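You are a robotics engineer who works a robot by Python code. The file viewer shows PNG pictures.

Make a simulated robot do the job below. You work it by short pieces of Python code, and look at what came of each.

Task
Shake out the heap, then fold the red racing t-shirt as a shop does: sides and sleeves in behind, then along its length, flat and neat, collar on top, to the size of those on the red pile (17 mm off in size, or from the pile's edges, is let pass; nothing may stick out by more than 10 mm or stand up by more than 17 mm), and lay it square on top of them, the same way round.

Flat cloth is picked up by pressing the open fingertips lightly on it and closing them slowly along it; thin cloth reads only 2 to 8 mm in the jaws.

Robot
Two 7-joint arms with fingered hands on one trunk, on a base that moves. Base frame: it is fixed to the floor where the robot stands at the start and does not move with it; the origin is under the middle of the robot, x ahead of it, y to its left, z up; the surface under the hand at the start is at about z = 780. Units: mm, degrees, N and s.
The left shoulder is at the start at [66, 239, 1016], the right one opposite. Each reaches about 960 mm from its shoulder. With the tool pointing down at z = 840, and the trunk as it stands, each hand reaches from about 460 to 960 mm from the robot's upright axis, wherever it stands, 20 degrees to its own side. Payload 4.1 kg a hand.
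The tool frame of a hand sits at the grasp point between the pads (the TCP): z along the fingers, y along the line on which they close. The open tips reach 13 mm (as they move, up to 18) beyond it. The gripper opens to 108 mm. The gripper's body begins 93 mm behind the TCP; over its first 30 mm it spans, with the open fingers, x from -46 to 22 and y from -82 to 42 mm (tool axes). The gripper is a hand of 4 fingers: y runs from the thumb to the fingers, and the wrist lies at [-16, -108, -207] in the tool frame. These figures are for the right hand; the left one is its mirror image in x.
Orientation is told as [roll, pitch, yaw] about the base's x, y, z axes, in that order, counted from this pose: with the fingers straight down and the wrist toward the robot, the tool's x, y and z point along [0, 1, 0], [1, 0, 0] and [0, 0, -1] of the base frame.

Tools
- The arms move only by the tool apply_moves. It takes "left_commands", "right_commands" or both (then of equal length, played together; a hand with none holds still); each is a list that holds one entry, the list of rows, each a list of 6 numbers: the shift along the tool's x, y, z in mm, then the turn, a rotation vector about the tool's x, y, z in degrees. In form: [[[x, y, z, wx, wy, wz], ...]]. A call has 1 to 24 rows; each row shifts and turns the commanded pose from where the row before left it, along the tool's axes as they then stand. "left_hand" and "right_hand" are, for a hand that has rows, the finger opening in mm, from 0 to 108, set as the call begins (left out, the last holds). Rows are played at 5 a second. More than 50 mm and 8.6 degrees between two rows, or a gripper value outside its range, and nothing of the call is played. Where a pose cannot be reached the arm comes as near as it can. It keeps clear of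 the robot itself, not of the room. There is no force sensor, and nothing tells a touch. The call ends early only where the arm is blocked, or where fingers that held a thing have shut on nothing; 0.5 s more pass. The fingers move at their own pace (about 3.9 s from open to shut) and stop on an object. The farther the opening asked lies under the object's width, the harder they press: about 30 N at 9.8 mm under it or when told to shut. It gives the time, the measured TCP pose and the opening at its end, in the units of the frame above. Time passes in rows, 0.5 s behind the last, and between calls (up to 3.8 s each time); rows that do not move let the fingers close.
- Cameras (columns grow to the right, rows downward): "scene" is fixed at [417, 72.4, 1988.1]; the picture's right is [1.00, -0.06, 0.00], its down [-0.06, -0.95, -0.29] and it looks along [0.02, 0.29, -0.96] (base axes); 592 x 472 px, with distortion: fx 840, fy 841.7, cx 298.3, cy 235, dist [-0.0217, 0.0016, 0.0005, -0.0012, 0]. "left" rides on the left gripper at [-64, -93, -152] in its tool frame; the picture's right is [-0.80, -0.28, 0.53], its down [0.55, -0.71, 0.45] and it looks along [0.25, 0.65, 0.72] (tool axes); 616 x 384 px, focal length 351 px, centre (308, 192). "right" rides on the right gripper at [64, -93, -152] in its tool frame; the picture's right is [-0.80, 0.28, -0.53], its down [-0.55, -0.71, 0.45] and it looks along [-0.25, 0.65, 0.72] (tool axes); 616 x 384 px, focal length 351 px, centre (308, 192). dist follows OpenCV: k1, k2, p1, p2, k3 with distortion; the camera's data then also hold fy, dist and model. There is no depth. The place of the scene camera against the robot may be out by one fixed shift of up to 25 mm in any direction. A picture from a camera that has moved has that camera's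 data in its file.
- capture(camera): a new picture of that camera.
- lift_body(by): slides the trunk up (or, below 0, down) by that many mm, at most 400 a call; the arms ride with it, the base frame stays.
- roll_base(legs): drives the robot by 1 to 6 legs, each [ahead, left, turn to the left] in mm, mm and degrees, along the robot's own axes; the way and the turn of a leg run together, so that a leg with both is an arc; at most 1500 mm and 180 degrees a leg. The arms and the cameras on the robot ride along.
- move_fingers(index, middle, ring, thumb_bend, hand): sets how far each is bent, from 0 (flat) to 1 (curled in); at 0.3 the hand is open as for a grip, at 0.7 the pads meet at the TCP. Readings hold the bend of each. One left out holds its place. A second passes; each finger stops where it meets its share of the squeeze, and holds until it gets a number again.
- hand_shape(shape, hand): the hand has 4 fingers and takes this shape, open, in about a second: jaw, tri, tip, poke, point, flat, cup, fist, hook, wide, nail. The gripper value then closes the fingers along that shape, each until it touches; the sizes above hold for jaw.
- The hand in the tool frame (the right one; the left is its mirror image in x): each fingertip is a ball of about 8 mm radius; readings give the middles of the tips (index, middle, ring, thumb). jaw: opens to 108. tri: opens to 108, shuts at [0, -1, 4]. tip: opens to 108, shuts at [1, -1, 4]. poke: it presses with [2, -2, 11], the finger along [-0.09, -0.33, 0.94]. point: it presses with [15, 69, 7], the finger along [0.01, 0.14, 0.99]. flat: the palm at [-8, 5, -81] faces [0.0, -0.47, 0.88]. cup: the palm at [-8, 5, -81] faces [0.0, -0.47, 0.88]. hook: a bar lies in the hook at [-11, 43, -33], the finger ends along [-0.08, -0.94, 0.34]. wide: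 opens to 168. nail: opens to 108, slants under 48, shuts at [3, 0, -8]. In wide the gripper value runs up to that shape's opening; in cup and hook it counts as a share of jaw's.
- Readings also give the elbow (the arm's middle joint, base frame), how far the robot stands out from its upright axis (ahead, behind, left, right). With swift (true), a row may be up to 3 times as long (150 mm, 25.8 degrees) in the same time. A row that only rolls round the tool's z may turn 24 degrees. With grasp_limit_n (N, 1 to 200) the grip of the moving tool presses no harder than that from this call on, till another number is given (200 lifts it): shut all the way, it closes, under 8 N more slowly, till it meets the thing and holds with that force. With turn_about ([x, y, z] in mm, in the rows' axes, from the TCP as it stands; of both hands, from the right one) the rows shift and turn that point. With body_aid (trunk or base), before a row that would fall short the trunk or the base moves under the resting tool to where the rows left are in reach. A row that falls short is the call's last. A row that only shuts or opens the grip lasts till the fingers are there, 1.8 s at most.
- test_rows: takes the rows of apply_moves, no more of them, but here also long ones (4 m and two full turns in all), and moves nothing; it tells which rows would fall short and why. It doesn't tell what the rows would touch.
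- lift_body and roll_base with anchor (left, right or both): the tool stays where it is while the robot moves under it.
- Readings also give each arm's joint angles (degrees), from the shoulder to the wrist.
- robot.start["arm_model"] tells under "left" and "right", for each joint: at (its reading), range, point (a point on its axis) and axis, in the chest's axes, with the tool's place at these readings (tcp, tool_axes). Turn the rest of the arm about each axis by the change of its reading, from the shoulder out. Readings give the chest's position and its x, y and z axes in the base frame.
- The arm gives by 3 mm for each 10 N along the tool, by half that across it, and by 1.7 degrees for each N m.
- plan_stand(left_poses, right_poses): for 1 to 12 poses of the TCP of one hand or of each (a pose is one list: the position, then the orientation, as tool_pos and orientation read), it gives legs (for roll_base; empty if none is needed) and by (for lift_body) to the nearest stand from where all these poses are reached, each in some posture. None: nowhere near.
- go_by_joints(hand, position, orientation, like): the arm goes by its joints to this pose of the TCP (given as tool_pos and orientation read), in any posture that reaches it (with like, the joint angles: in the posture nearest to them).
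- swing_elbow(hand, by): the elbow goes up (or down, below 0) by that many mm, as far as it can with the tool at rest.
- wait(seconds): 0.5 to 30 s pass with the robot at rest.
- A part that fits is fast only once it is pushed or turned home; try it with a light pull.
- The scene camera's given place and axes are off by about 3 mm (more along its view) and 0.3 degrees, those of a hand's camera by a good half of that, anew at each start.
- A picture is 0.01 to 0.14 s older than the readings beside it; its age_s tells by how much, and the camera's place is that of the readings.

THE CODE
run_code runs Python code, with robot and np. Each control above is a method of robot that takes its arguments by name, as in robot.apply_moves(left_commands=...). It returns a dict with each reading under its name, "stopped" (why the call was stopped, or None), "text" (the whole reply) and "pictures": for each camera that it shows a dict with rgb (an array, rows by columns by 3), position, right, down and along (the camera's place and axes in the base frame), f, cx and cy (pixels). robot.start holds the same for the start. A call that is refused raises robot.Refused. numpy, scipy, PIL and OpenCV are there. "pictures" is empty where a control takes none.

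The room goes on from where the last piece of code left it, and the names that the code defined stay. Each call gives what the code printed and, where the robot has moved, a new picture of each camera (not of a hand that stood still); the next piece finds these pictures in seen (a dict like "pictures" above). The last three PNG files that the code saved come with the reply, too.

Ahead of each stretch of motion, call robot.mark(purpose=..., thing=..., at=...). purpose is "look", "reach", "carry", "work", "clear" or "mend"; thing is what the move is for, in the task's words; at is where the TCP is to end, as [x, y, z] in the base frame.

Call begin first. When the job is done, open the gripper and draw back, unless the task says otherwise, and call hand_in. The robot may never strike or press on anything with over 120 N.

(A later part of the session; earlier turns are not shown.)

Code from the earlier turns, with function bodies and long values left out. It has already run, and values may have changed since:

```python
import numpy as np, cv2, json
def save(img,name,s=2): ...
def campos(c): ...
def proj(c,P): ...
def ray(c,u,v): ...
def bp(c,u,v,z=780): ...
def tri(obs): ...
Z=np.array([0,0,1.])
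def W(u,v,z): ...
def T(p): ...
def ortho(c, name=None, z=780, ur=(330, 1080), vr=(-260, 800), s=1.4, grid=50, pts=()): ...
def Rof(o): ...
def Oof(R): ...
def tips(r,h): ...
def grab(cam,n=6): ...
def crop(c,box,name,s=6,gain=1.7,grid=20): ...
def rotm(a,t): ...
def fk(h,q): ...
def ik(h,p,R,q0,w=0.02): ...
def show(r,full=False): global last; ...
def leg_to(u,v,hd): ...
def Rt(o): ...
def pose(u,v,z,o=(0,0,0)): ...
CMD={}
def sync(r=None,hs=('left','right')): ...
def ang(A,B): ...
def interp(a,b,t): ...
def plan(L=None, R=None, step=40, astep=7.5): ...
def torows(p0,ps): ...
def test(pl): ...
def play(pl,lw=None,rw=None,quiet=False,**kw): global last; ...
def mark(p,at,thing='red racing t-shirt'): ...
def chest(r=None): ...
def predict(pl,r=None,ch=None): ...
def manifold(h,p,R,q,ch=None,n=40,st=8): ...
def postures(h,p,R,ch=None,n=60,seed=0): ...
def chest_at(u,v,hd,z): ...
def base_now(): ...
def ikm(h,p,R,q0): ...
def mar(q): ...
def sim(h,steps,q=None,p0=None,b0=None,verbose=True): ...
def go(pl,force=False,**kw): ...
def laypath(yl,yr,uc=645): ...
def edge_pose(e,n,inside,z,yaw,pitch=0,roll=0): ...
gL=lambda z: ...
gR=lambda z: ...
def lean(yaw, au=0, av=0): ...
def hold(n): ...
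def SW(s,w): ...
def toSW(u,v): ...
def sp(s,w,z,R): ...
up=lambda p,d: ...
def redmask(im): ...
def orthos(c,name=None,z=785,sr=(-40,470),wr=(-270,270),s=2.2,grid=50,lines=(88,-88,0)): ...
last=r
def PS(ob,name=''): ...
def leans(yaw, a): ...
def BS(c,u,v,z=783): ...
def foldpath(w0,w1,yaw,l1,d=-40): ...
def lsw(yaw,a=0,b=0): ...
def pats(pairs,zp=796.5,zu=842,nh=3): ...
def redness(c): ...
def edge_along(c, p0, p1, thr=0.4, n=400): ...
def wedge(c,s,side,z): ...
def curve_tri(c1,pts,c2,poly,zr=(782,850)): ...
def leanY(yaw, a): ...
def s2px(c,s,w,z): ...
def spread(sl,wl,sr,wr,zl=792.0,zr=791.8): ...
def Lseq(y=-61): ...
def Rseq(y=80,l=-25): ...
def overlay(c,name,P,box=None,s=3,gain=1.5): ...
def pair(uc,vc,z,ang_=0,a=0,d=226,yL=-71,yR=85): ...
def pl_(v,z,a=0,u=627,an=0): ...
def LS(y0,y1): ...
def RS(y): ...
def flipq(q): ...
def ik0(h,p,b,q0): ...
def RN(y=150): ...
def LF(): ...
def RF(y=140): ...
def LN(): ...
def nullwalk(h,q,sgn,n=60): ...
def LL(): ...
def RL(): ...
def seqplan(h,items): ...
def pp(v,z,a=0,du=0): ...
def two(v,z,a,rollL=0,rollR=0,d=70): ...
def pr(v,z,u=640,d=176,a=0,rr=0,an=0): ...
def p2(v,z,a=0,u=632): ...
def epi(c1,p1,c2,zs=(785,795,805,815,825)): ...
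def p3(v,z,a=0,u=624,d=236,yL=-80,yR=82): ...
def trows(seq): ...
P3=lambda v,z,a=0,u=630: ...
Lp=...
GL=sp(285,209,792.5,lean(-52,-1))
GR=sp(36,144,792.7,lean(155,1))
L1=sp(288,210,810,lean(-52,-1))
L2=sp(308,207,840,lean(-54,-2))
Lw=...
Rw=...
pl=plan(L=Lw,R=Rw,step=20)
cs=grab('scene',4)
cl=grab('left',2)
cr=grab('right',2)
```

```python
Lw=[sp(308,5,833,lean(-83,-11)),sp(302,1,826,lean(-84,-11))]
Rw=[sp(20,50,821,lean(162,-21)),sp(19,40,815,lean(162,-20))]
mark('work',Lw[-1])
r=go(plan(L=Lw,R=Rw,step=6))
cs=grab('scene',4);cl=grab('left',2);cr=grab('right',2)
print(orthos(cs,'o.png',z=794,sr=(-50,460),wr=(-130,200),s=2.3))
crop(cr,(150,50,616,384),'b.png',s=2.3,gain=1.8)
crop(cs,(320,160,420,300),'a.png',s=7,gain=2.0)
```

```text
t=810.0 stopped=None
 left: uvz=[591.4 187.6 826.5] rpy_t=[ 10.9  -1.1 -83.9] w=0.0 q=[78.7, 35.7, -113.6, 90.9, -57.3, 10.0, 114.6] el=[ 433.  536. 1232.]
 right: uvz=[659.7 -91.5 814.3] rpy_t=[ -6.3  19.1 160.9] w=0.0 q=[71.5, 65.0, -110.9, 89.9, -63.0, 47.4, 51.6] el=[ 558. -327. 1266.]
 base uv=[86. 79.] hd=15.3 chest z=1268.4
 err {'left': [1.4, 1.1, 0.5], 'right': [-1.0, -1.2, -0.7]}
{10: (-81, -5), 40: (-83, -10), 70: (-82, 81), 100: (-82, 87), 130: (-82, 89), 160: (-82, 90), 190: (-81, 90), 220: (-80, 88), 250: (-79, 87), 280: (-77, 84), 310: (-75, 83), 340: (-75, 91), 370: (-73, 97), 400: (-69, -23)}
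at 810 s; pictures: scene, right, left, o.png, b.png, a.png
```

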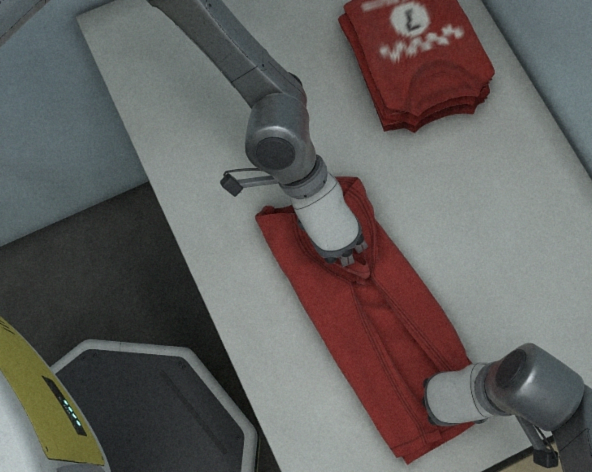

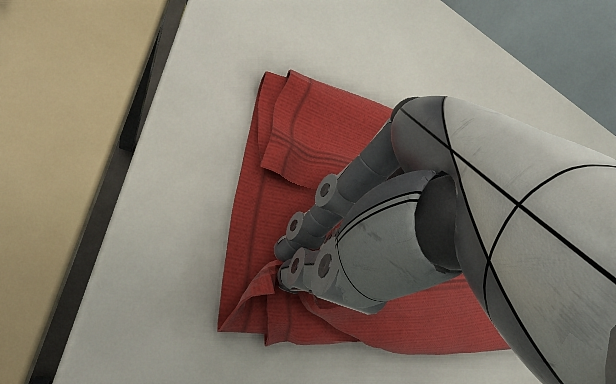

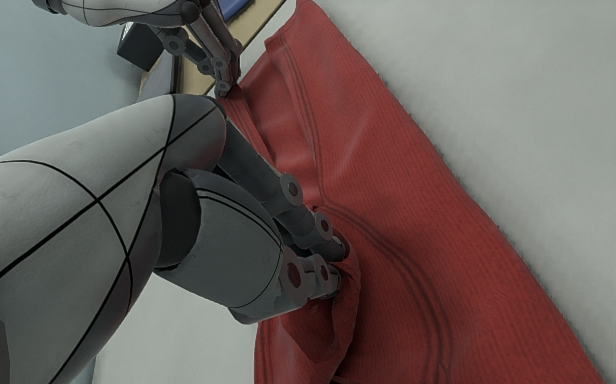

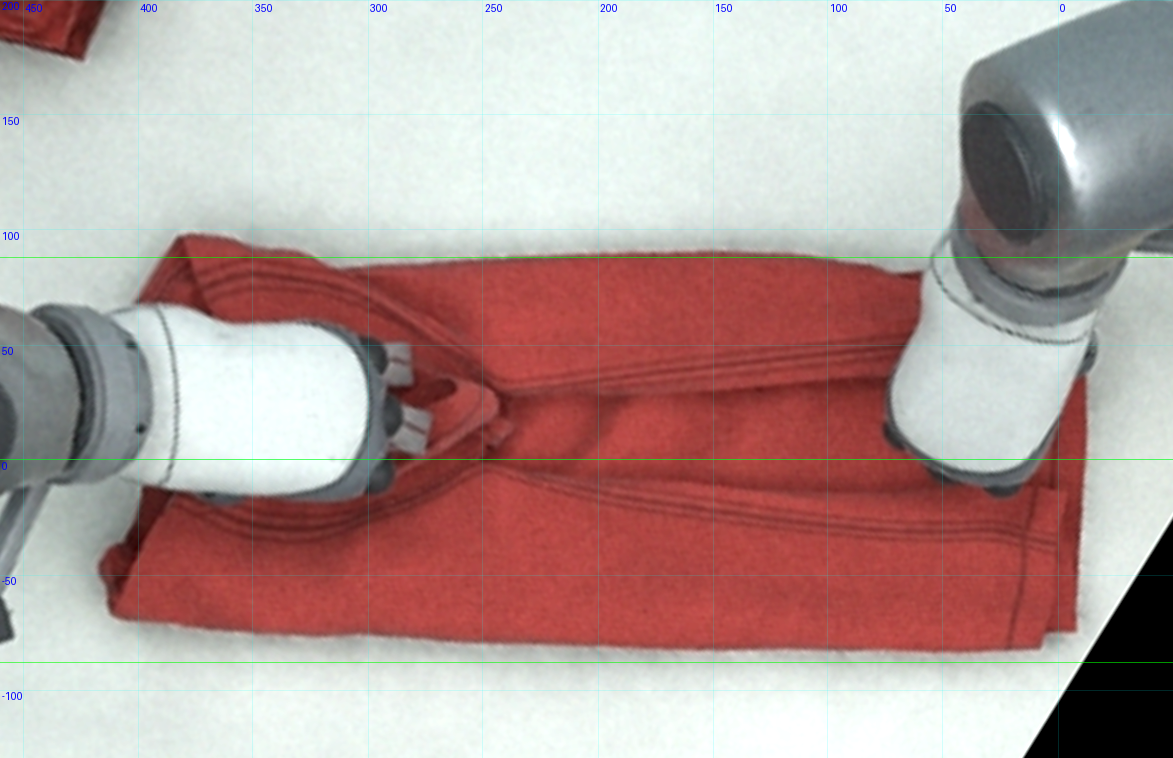

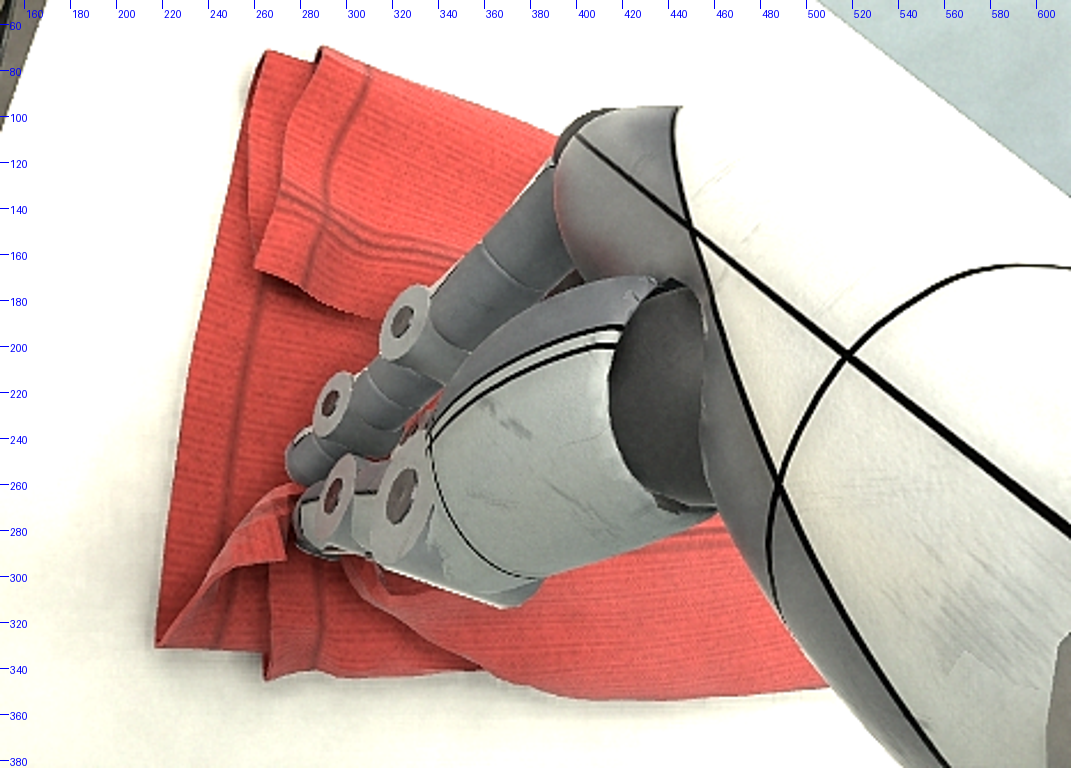

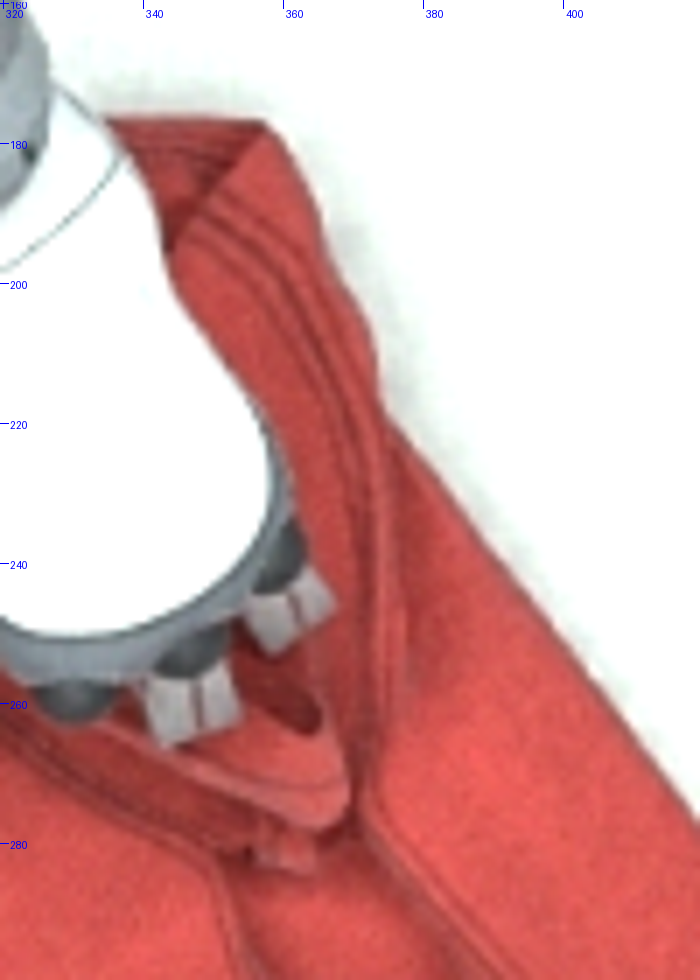

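```python
for p in [(217,330),(265,344),(300,343),(355,341),(400,353),(500,349),(266,72),(290,70)]:
    print(p,BS(cr,*p,790),BS(cr,*p,798))
Lw=[sp(305,-9,826,lean(-84,-11)),sp(307,-19,824,lean(-84,-11))]
mark('work',Lw[-1])
r=go(plan(L=Lw,step=6))
cs=grab('scene',4);cl=grab('left',2);cr=grab('right',2)
print(orthos(cs,'o.png',z=794,sr=(-50,460),wr=(-130,200),s=2.3))
crop(cs,(300,160,420,300),'a.png',s=7,gain=2.0)
```

```text
(217, 330) [-15.  76.] [-17.  75.]
(265, 344) [13. 83.] [10. 81.]
(300, 343) [36. 83.] [31. 81.]
(355, 341) [75. 82.] [69. 80.]
(400, 353) [115.  90.] [107.  88.]
(500, 349) [226.  89.] [214.  87.]
(266, 72) [ -8. -76.] [-11. -71.]
(290, 70) [  7. -83.] [  4. -78.]
t=811.4 stopped=None
 left: uvz=[571.2 190.5 824.9] rpy_t=[ 11.   -1.1 -83.9] w=0.0 q=[80.4, 36.3, -117.2, 94.5, -58.5, 6.1, 116.9] el=[ 434.  538. 1243.]
 right: uvz=[659.7 -91.4 814.5] rpy_t=[ -6.3  19.1 160.9] w=0.0 q=[71.5, 65.0, -110.9, 89.8, -63.0, 47.4, 51.5] el=[ 558. -327. 1266.]
 base uv=[86. 79.] hd=15.3 chest z=1268.4
 err {'left': [1.7, 1.3, 0.9]}
{10: (-82, -5), 40: (-83, -10), 70: (-83, 80), 100: (-82, 85), 130: (-82, 86), 160: (-82, 86), 190: (-81, 85), 220: (-80, 84), 250: (-80, 81), 280: (-77, 79), 310: (-76, 77), 340: (-76, 83), 370: (-73, 88), 400: (-69, 69)}
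at 812 s; pictures: scene, left, o.png, a.png
```

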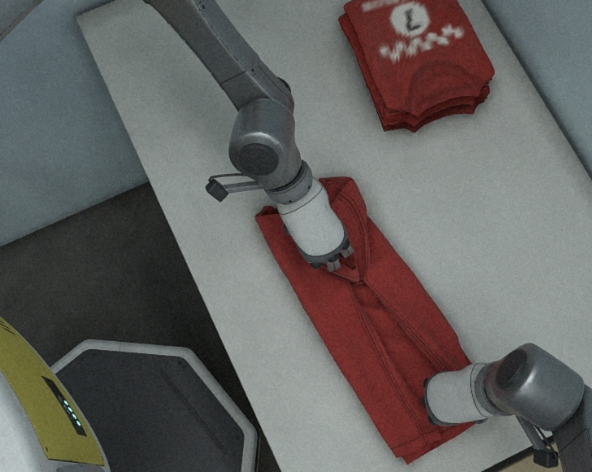

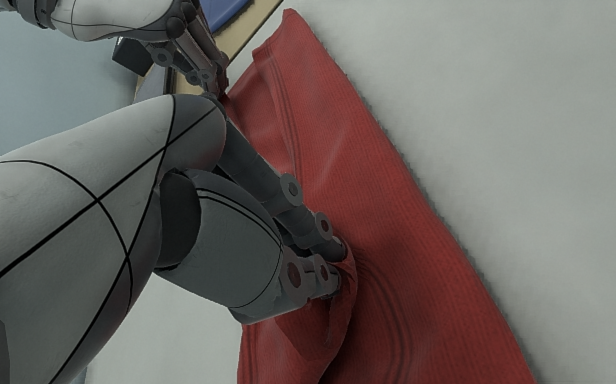

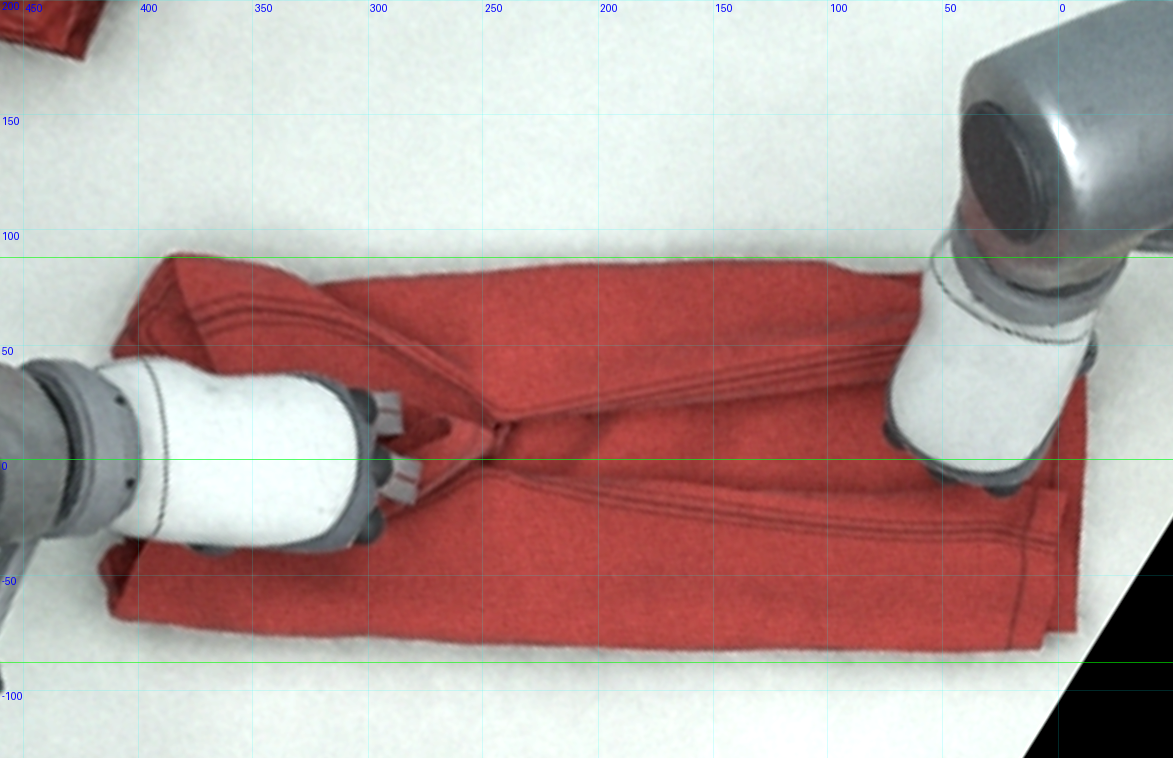

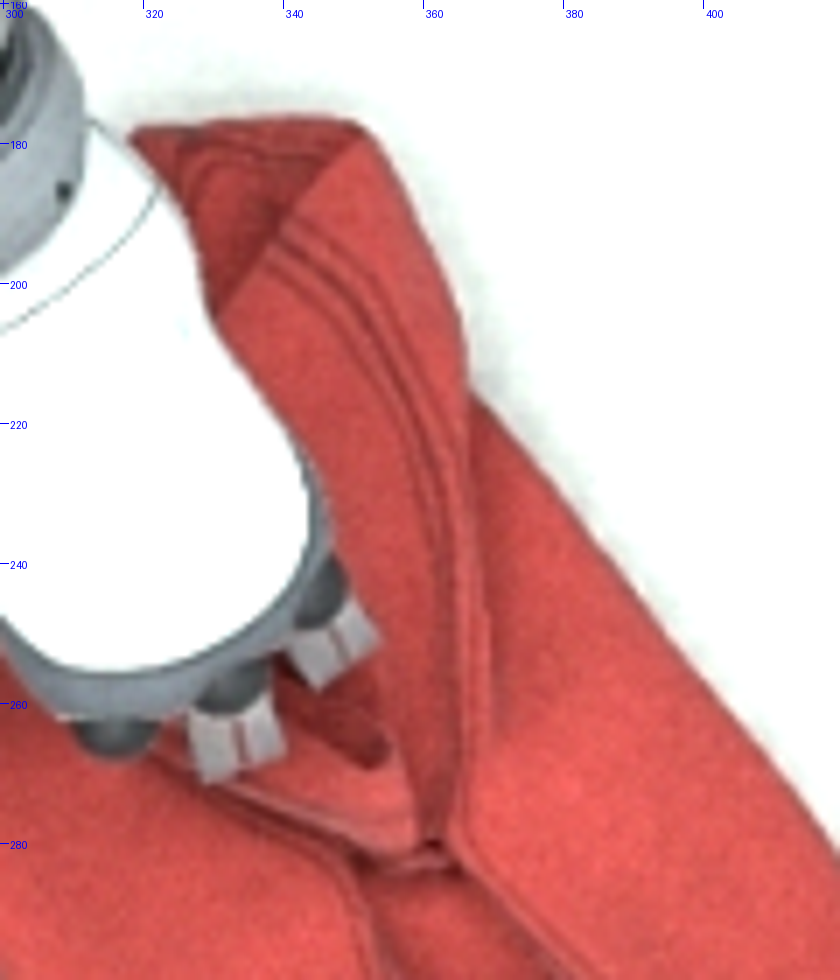

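```python
Lw=[sp(311,10,848,lean(-82,-10)),sp(315,55,880,lean(-77,-8)),sp(317,105,890,lean(-70,-5)),sp(318,150,876,lean(-62,-2)),sp(318,176,856,lean(-57,0)),sp(318,176,856,lean(-57,0))]
pl=plan(L=Lw,step=20);predict(pl)
mark('mend',Lw[-1])
r=go(pl)
cs=grab('scene',4);cl=grab('left',2);cr=grab('right',2)
print(orthos(cs,'o.png',z=794,sr=(-50,460),wr=(-130,230),s=2.3))
crop(cl,(200,0,616,384),'a.png',s=2.3,gain=2.1)
```

```text
left q [  78.   26. -107.   57.  -37.   28.  120.] elbow [ 461.  479. 1210.] vmax 545.0 zmin 1210.0 err 0.0
t=815.7 stopped=None
 left: uvz=[763.1 222.8 856.8] rpy_t=[  0.    0.2 -57.1] w=0.0 q=[78.9, 26.5, -107.8, 57.5, -36.4, 27.2, 120.2] el=[ 460.  481. 1216.]
 right: uvz=[659.6 -91.3 814.7] rpy_t=[ -6.4  19.1 160.9] w=0.0 q=[71.5, 65.0, -110.9, 90.0, -63.1, 47.3, 51.7] el=[ 558. -327. 1266.]
 base uv=[86. 79.] hd=15.3 chest z=1268.4
 err {'left': [1.1, 0.6, 0.8]}
{10: (-82, -4), 40: (-83, -10), 70: (-83, 87), 100: (-82, 94), 130: (-82, 98), 160: (-82, 107), 190: (-82, 119), 220: (-80, 131), 250: (-79, 176), 280: (-77, 180), 310: (-74, 190), 340: (-73, 183), 370: (-70, 113), 400: (-65, 70)}
at 816 s; pictures: scene, left, o.png, a.png
```

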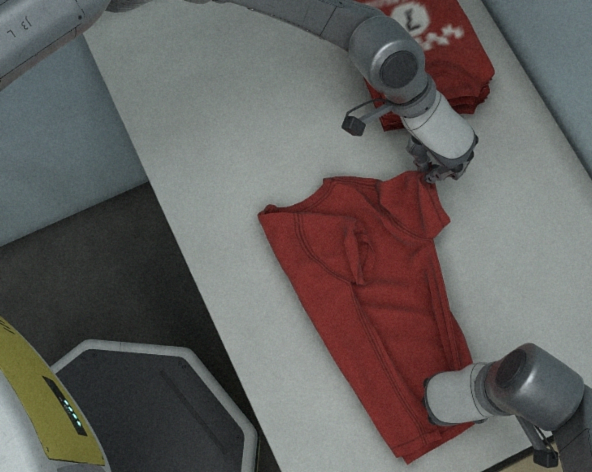

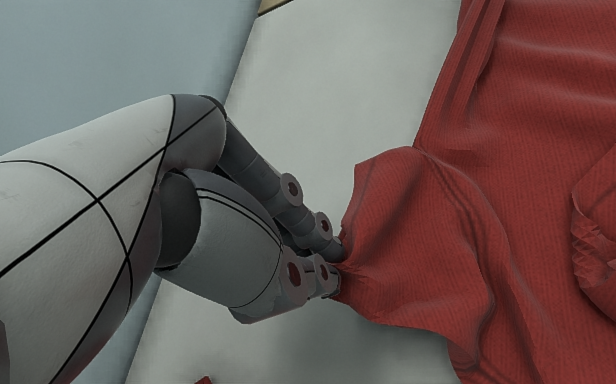

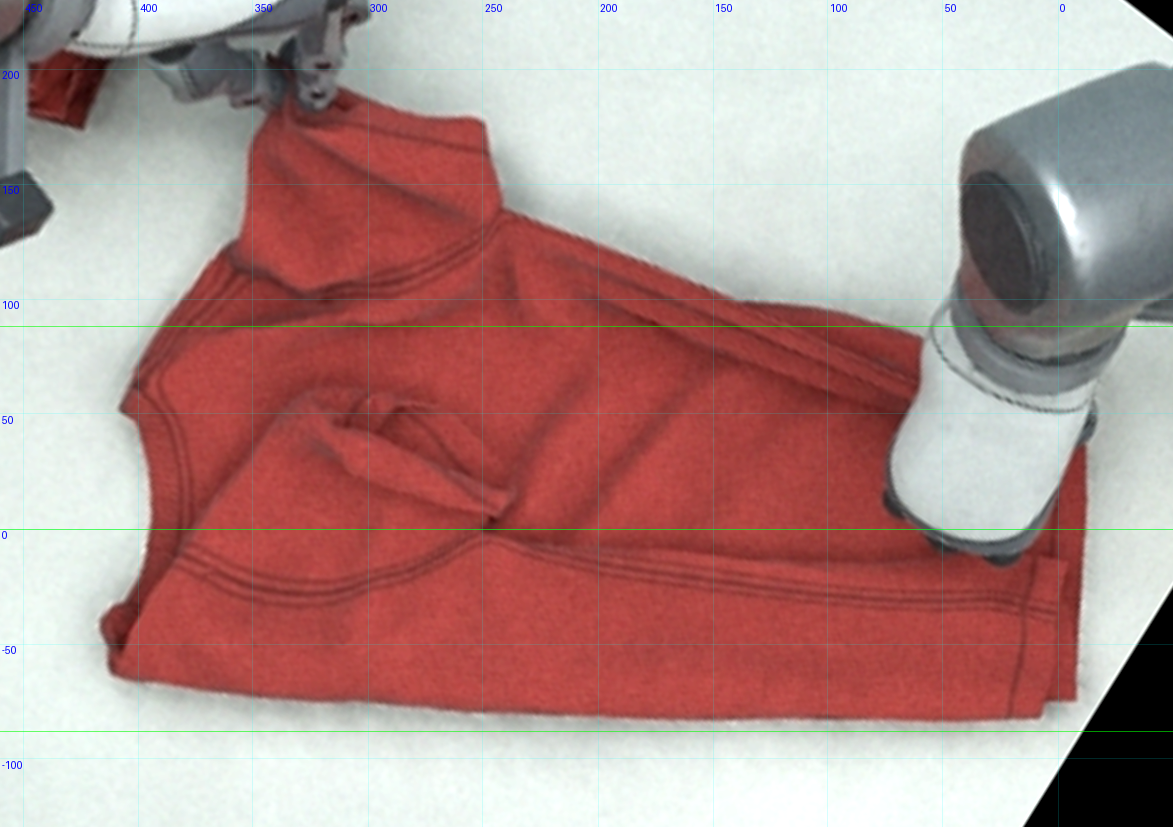

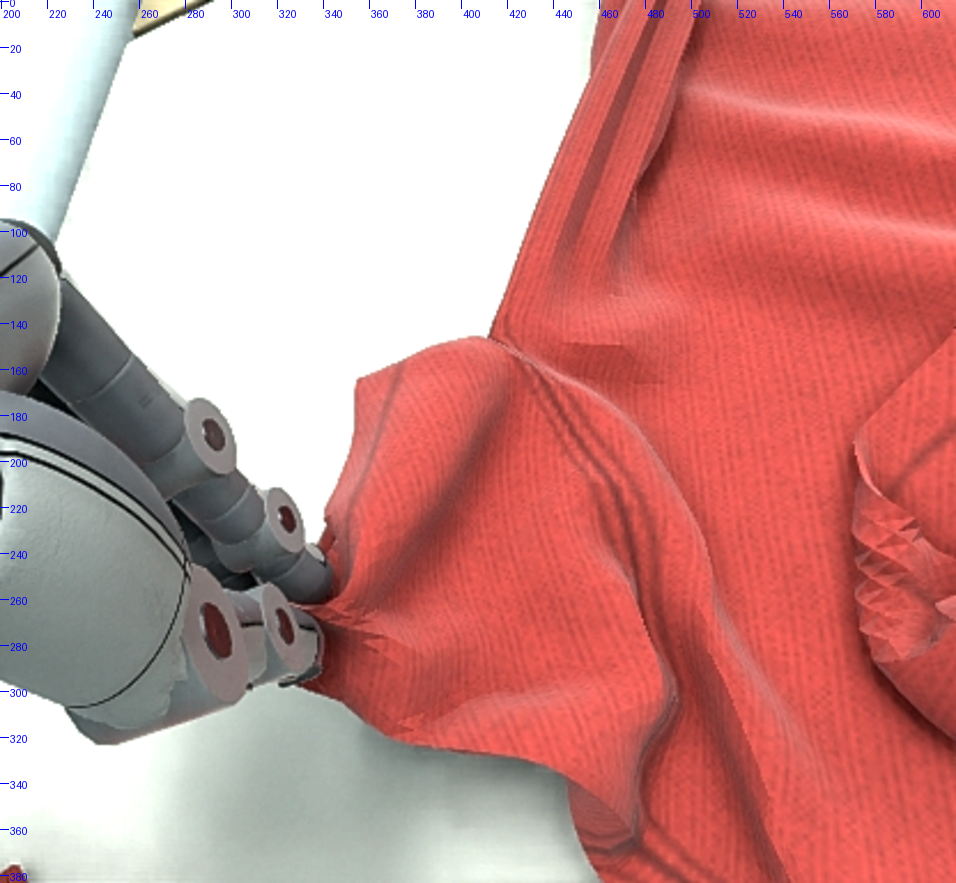

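```python
Lw=[sp(312,190,846,lean(-55,0)),sp(306,172,852,lean(-58,-2)),sp(303,135,858,lean(-65,-5)),sp(302,95,857,lean(-72,-8)),sp(302,58,849,lean(-77,-10)),sp(302,28,838,lean(-81,-11))]
pl=plan(L=Lw,step=16);predict(pl)
mark('work',Lw[-1])
r=go(pl)
cs=grab('scene',4);cl=grab('left',2);cr=grab('right',2)
print(orthos(cs,'o.png',z=794,sr=(-50,460),wr=(-130,200),s=2.3))
crop(cs,(310,160,430,300),'a.png',s=7,gain=2.0)
```

```text
left q [  78.   36. -112.   88.  -53.   12.  112.] elbow [ 436.  533. 1231.] vmax 533.0 zmin 1199.0 err 0.0
t=819.2 stopped=None
 left: uvz=[617.6 190.  838.6] rpy_t=[ 10.3  -1.8 -81. ] w=0.0 q=[78.7, 35.8, -111.4, 88.1, -53.8, 12.1, 113.6] el=[ 433.  536. 1232.]
 right: uvz=[659.7 -91.4 814.6] rpy_t=[ -6.3  19.1 160.8] w=0.0 q=[71.5, 65.0, -110.9, 89.9, -63.0, 47.4, 51.6] el=[ 558. -327. 1266.]
 base uv=[86. 79.] hd=15.3 chest z=1267.8
 err {'left': [0.9, 0.4, 0.6]}
{10: (-81, -5), 40: (-83, -10), 70: (-82, 84), 100: (-82, 92), 130: (-82, 96), 160: (-82, 98), 190: (-82, 99), 220: (-80, 98), 250: (-79, 98), 280: (-76, 97), 310: (-74, 102), 340: (-72, 107), 370: (-69, 110), 400: (-64, -22)}
at 819 s; pictures: scene, left, o.png, a.png
```

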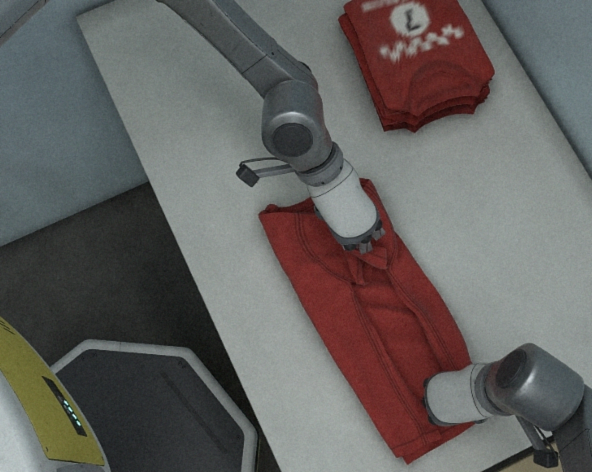

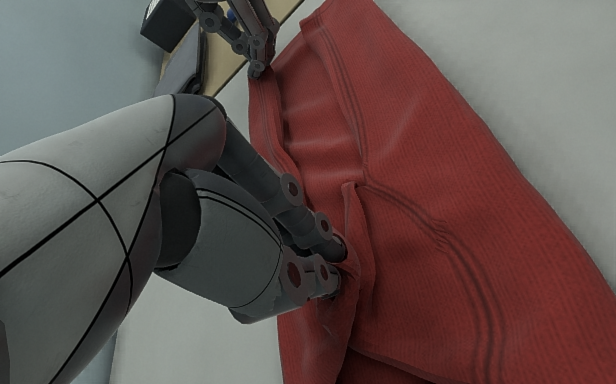

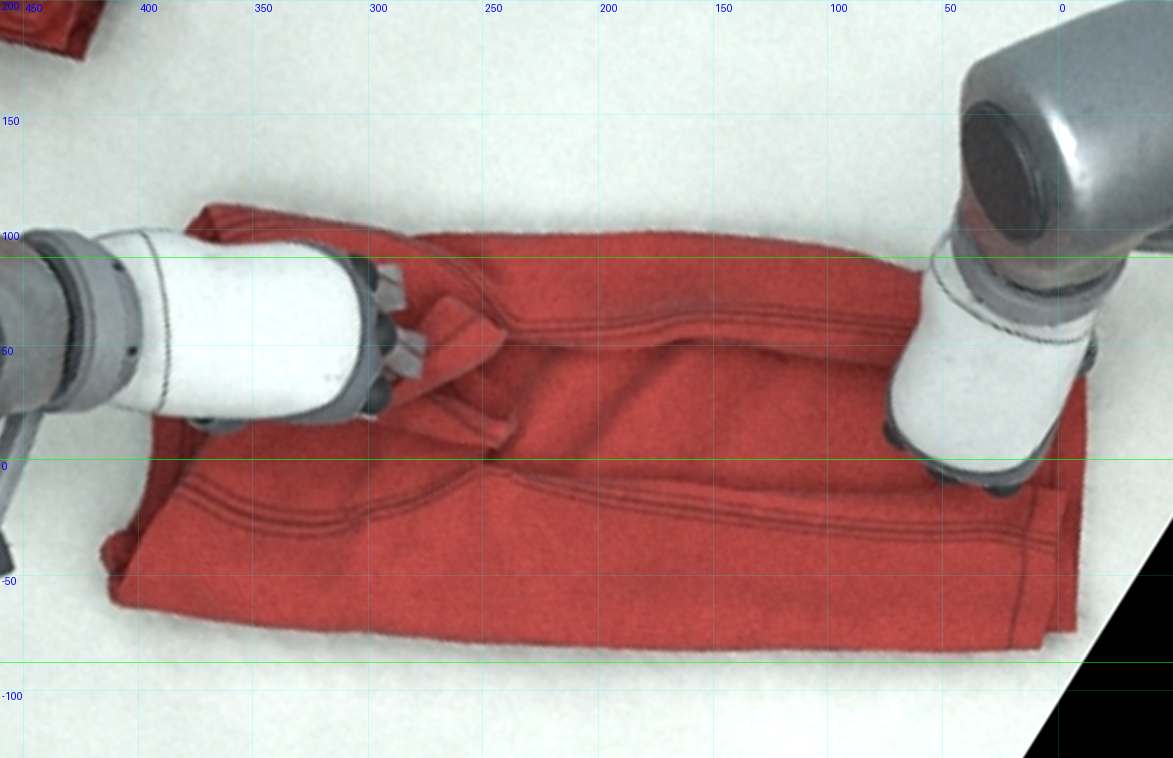

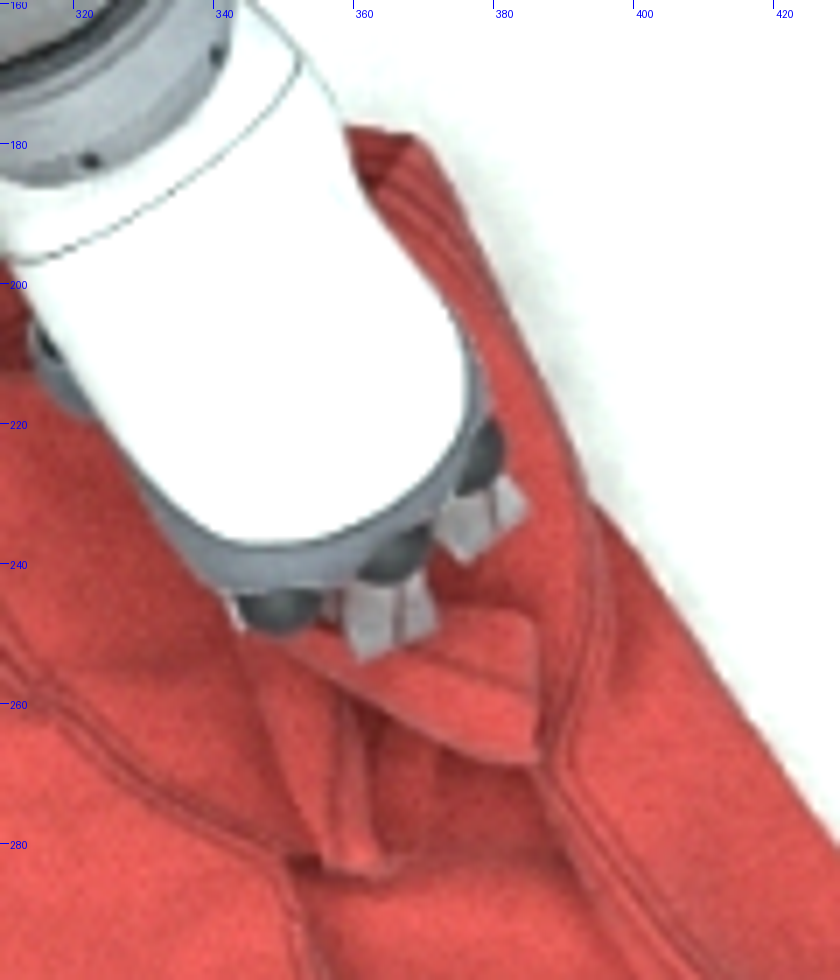

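```python
Lw=[sp(302,21,832,lean(-82,-11)),sp(302,14,826,lean(-83,-11))]
Rw=[sp(15,38,815,lean(162,-20)),sp(11,36,813,lean(162,-19))]
mark('work',Lw[-1])
r=go(plan(L=Lw,R=Rw,step=5))
cs=grab('scene',4);cl=grab('left',2);cr=grab('right',2)
print(orthos(cs,'o.png',z=794,sr=(-50,460),wr=(-130,200),s=2.3))
crop(cs,(310,160,430,300),'a.png',s=7,gain=2.0)
crop(cr,(150,50,616,384),'b.png',s=2.3,gain=1.8)
```

```text
t=820.6 stopped=None
 left: uvz=[603.9 188.2 827. ] rpy_t=[ 10.7  -1.6 -83.1] w=0.0 q=[77.7, 35.6, -112.0, 88.9, -54.9, 11.4, 112.2] el=[ 431.  536. 1225.]
 right: uvz=[656.9 -99.2 812.9] rpy_t=[ -6.   18.1 161. ] w=0.0 q=[70.8, 65.6, -110.7, 89.6, -62.1, 48.3, 50.0] el=[ 555. -332. 1264.]
 base uv=[86. 79.] hd=15.3 chest z=1267.9
 err {'left': [1.0, 0.2, 1.0], 'right': [-0.8, -0.5, -0.1]}
{10: (-86, -17), 40: (-87, -13), 70: (-86, 78), 100: (-84, 85), 130: (-84, 88), 160: (-84, 90), 190: (-83, 92), 220: (-80, 92), 250: (-79, 92), 280: (-77, 92), 310: (-74, 97), 340: (-73, 103), 370: (-69, 106), 400: (-63, -23)}
at 821 s; pictures: scene, right, left, o.png, a.png, b.png
```

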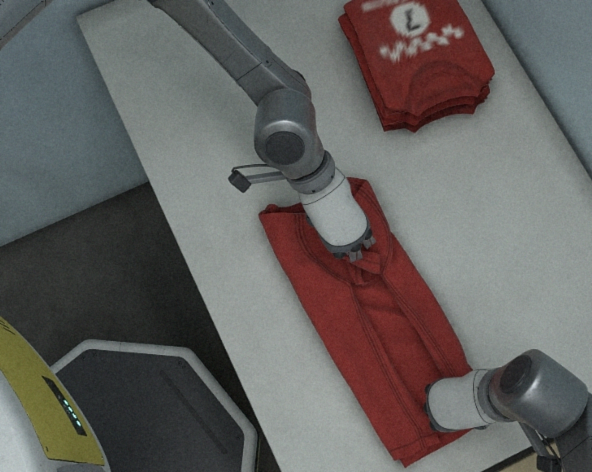

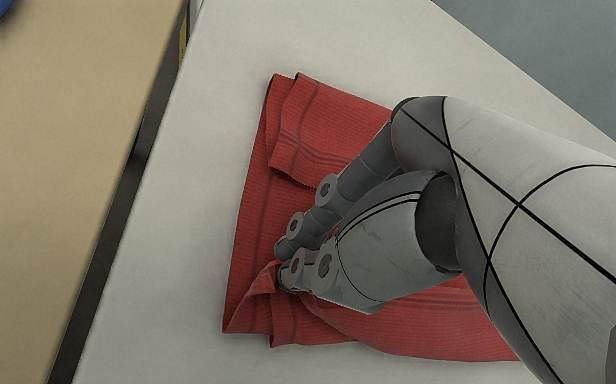

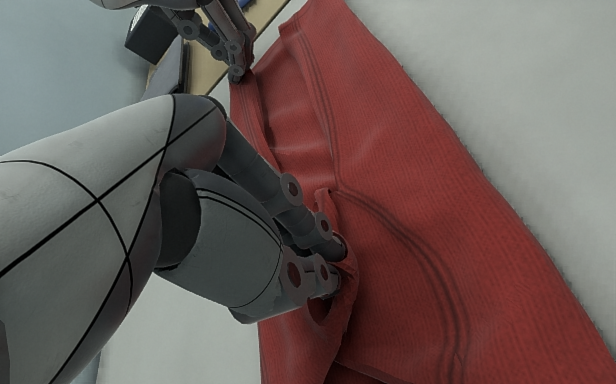

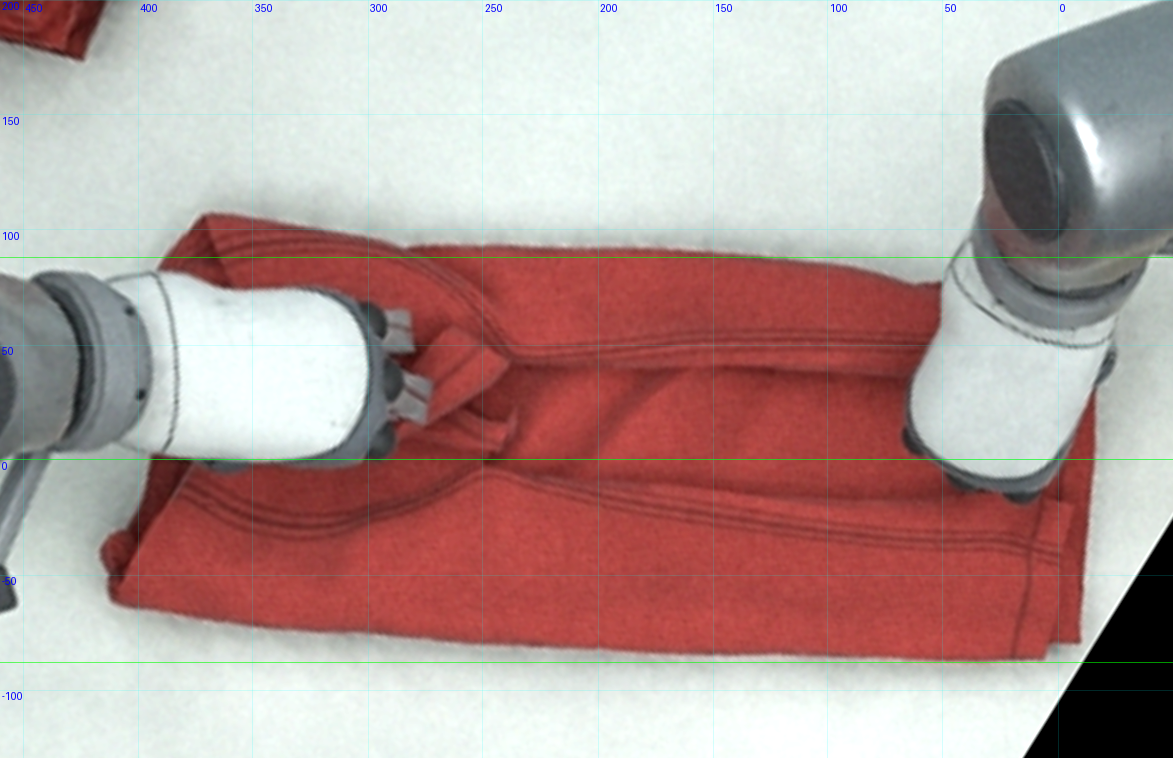

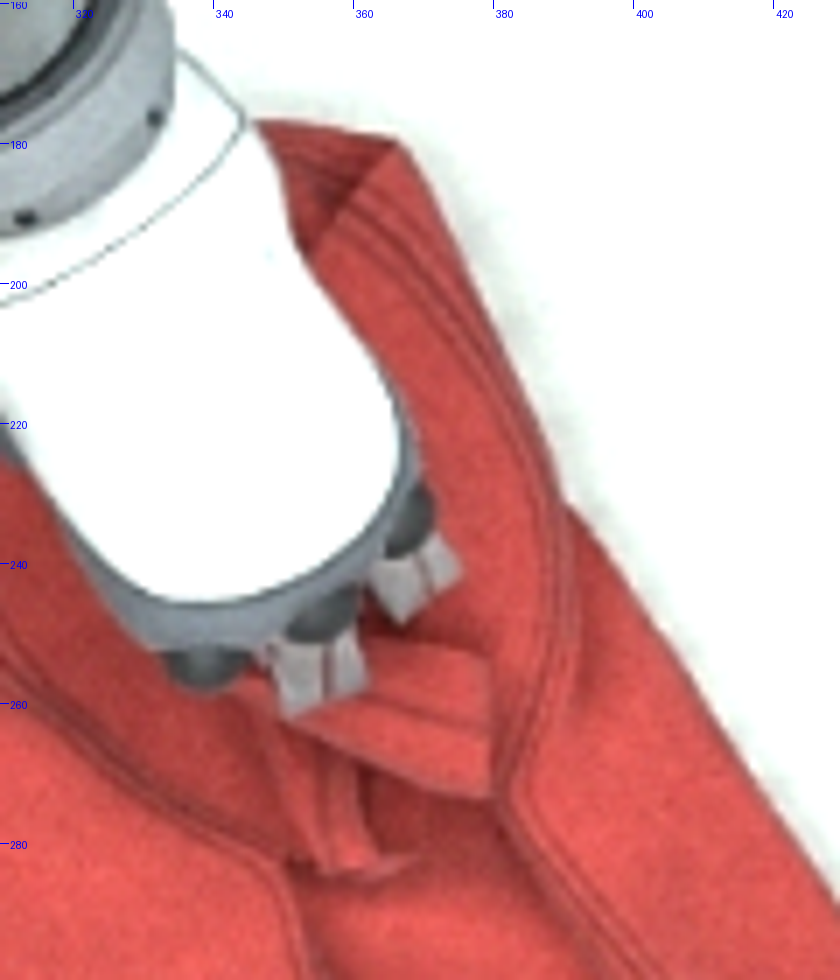

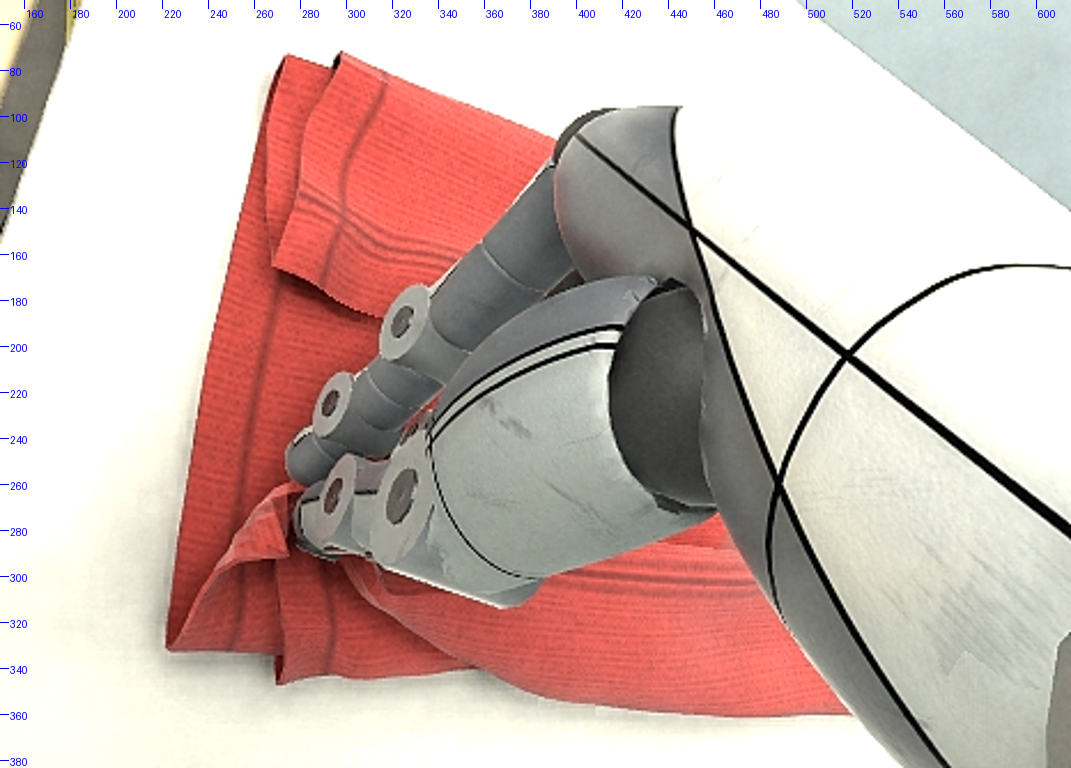

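```python
Lw=[CMD['left']]*3+[sp(300,10,824,lean(-83,-8)),sp(298,1,822,lean(-83,-4)),sp(296,-10,820,lean(-83,0)),sp(294,-22,820,lean(-83,3)),sp(292,-34,821,lean(-83,6)),sp(290,-42,834,lean(-83,6)),sp(280,-48,858,lean(-83,3)),sp(255,-56,878,lean(-83,0))]
Rw=[CMD['right']]*3+[sp(11,34,812,lean(162,-12)),sp(11,29,811,lean(162,-5)),sp(12,22,810,lean(162,2)),sp(12,14,810,lean(162,8)),sp(12,7,812,lean(162,11)),sp(11,5,828,lean(159,10)),sp(5,14,852,lean(152,6)),sp(-3,30,872,lean(144,2))]
pl={'left':Lw,'right':Rw};predict(pl)
mark('clear',Lw[-1])
r=go(pl,lw=30,rw=26)
cs=grab('scene',6);cl=grab('left',2);cr=grab('right',2)
print(orthos(cs,'o.png',z=794,sr=(-50,460),wr=(-130,200),s=2.3))
crop(cs,(250,160,430,310),'a.png',s=6,gain=2.0)
crop(cr,(100,0,616,384),'b.png',s=2.3,gain=1.8)
```

```text
left q [  89.   32. -118.   98.  -51.   12.  127.] elbow [ 462.  495. 1287.] vmax 534.0 zmin 1210.0 err 0.0
right q [  69.   68. -107.   80.  -40.   67.   51.] elbow [ 550. -347. 1263.] vmax -288.0 zmin 1204.0 err 0.0
Traceback (most recent call last):
  File "code280", line 5, in <module>
    r=go(pl,lw=30,rw=26)
  File "code23", line 7, in go
    return play(pl,**kw)
  File "code9", line 39, in play
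    r=robot.apply_moves(**args,**kw);last=r
Refused: row 11 steps farther than a row can; nothing moved
at 821 s; pictures: scene
```

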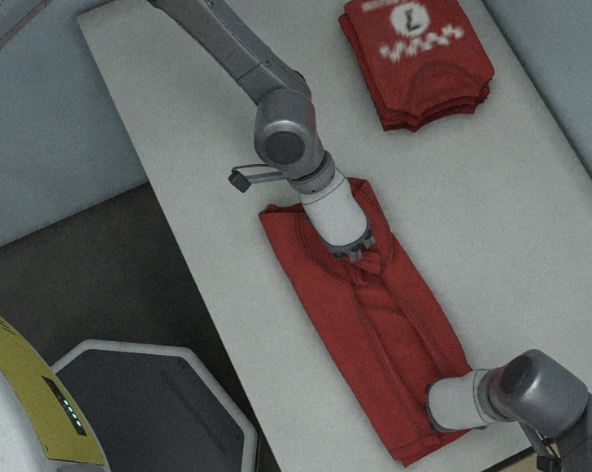

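```python
Rw[-2]=sp(5,14,852,lean(153,7));Rw[-1]=sp(-3,30,872,lean(146,3))
r=go({'left':Lw,'right':Rw},lw=30,rw=26)
cs=grab('scene',6);cl=grab('left',2);cr=grab('right',2)
print(orthos(cs,'o.png',z=794,sr=(-50,460),wr=(-130,200),s=2.3))
crop(cs,(250,160,430,310),'a.png',s=6,gain=2.0)
crop(cr,(100,0,616,384),'b.png',s=2.3,gain=1.8)
```

```text
t=824.7 stopped=None
 left: uvz=[540.2 132.8 879.5] rpy_t=[  0.    0.  -82.9] w=31.7 q=[89.4, 31.6, -117.8, 98.4, -51.3, 12.1, 127.7] el=[ 460.  496. 1291.]
 right: uvz=[ 652.5 -114.   871.6] rpy_t=[  1.7  -2.8 146. ] w=26.3 q=[69.9, 67.2, -107.8, 79.4, -39.3, 69.2, 49.4] el=[ 549. -341. 1266.]
 base uv=[86. 79.] hd=15.3 chest z=1267.8
 err {'left': [1.6, -0.5, 1.5], 'right': [-0.8, -0.8, -0.4]}
{10: (-86, 4), 40: (-87, 11), 70: (-86, 83), 100: (-85, 90), 130: (-84, 92), 160: (-84, 94), 190: (-83, 95), 220: (-81, 95), 250: (-80, 96), 280: (-77, 95), 310: (-74, 100), 340: (-73, 104), 370: (-69, 107), 400: (-63, 65)}
at 825 s; pictures: scene, right, left, o.png, a.png, b.png
```

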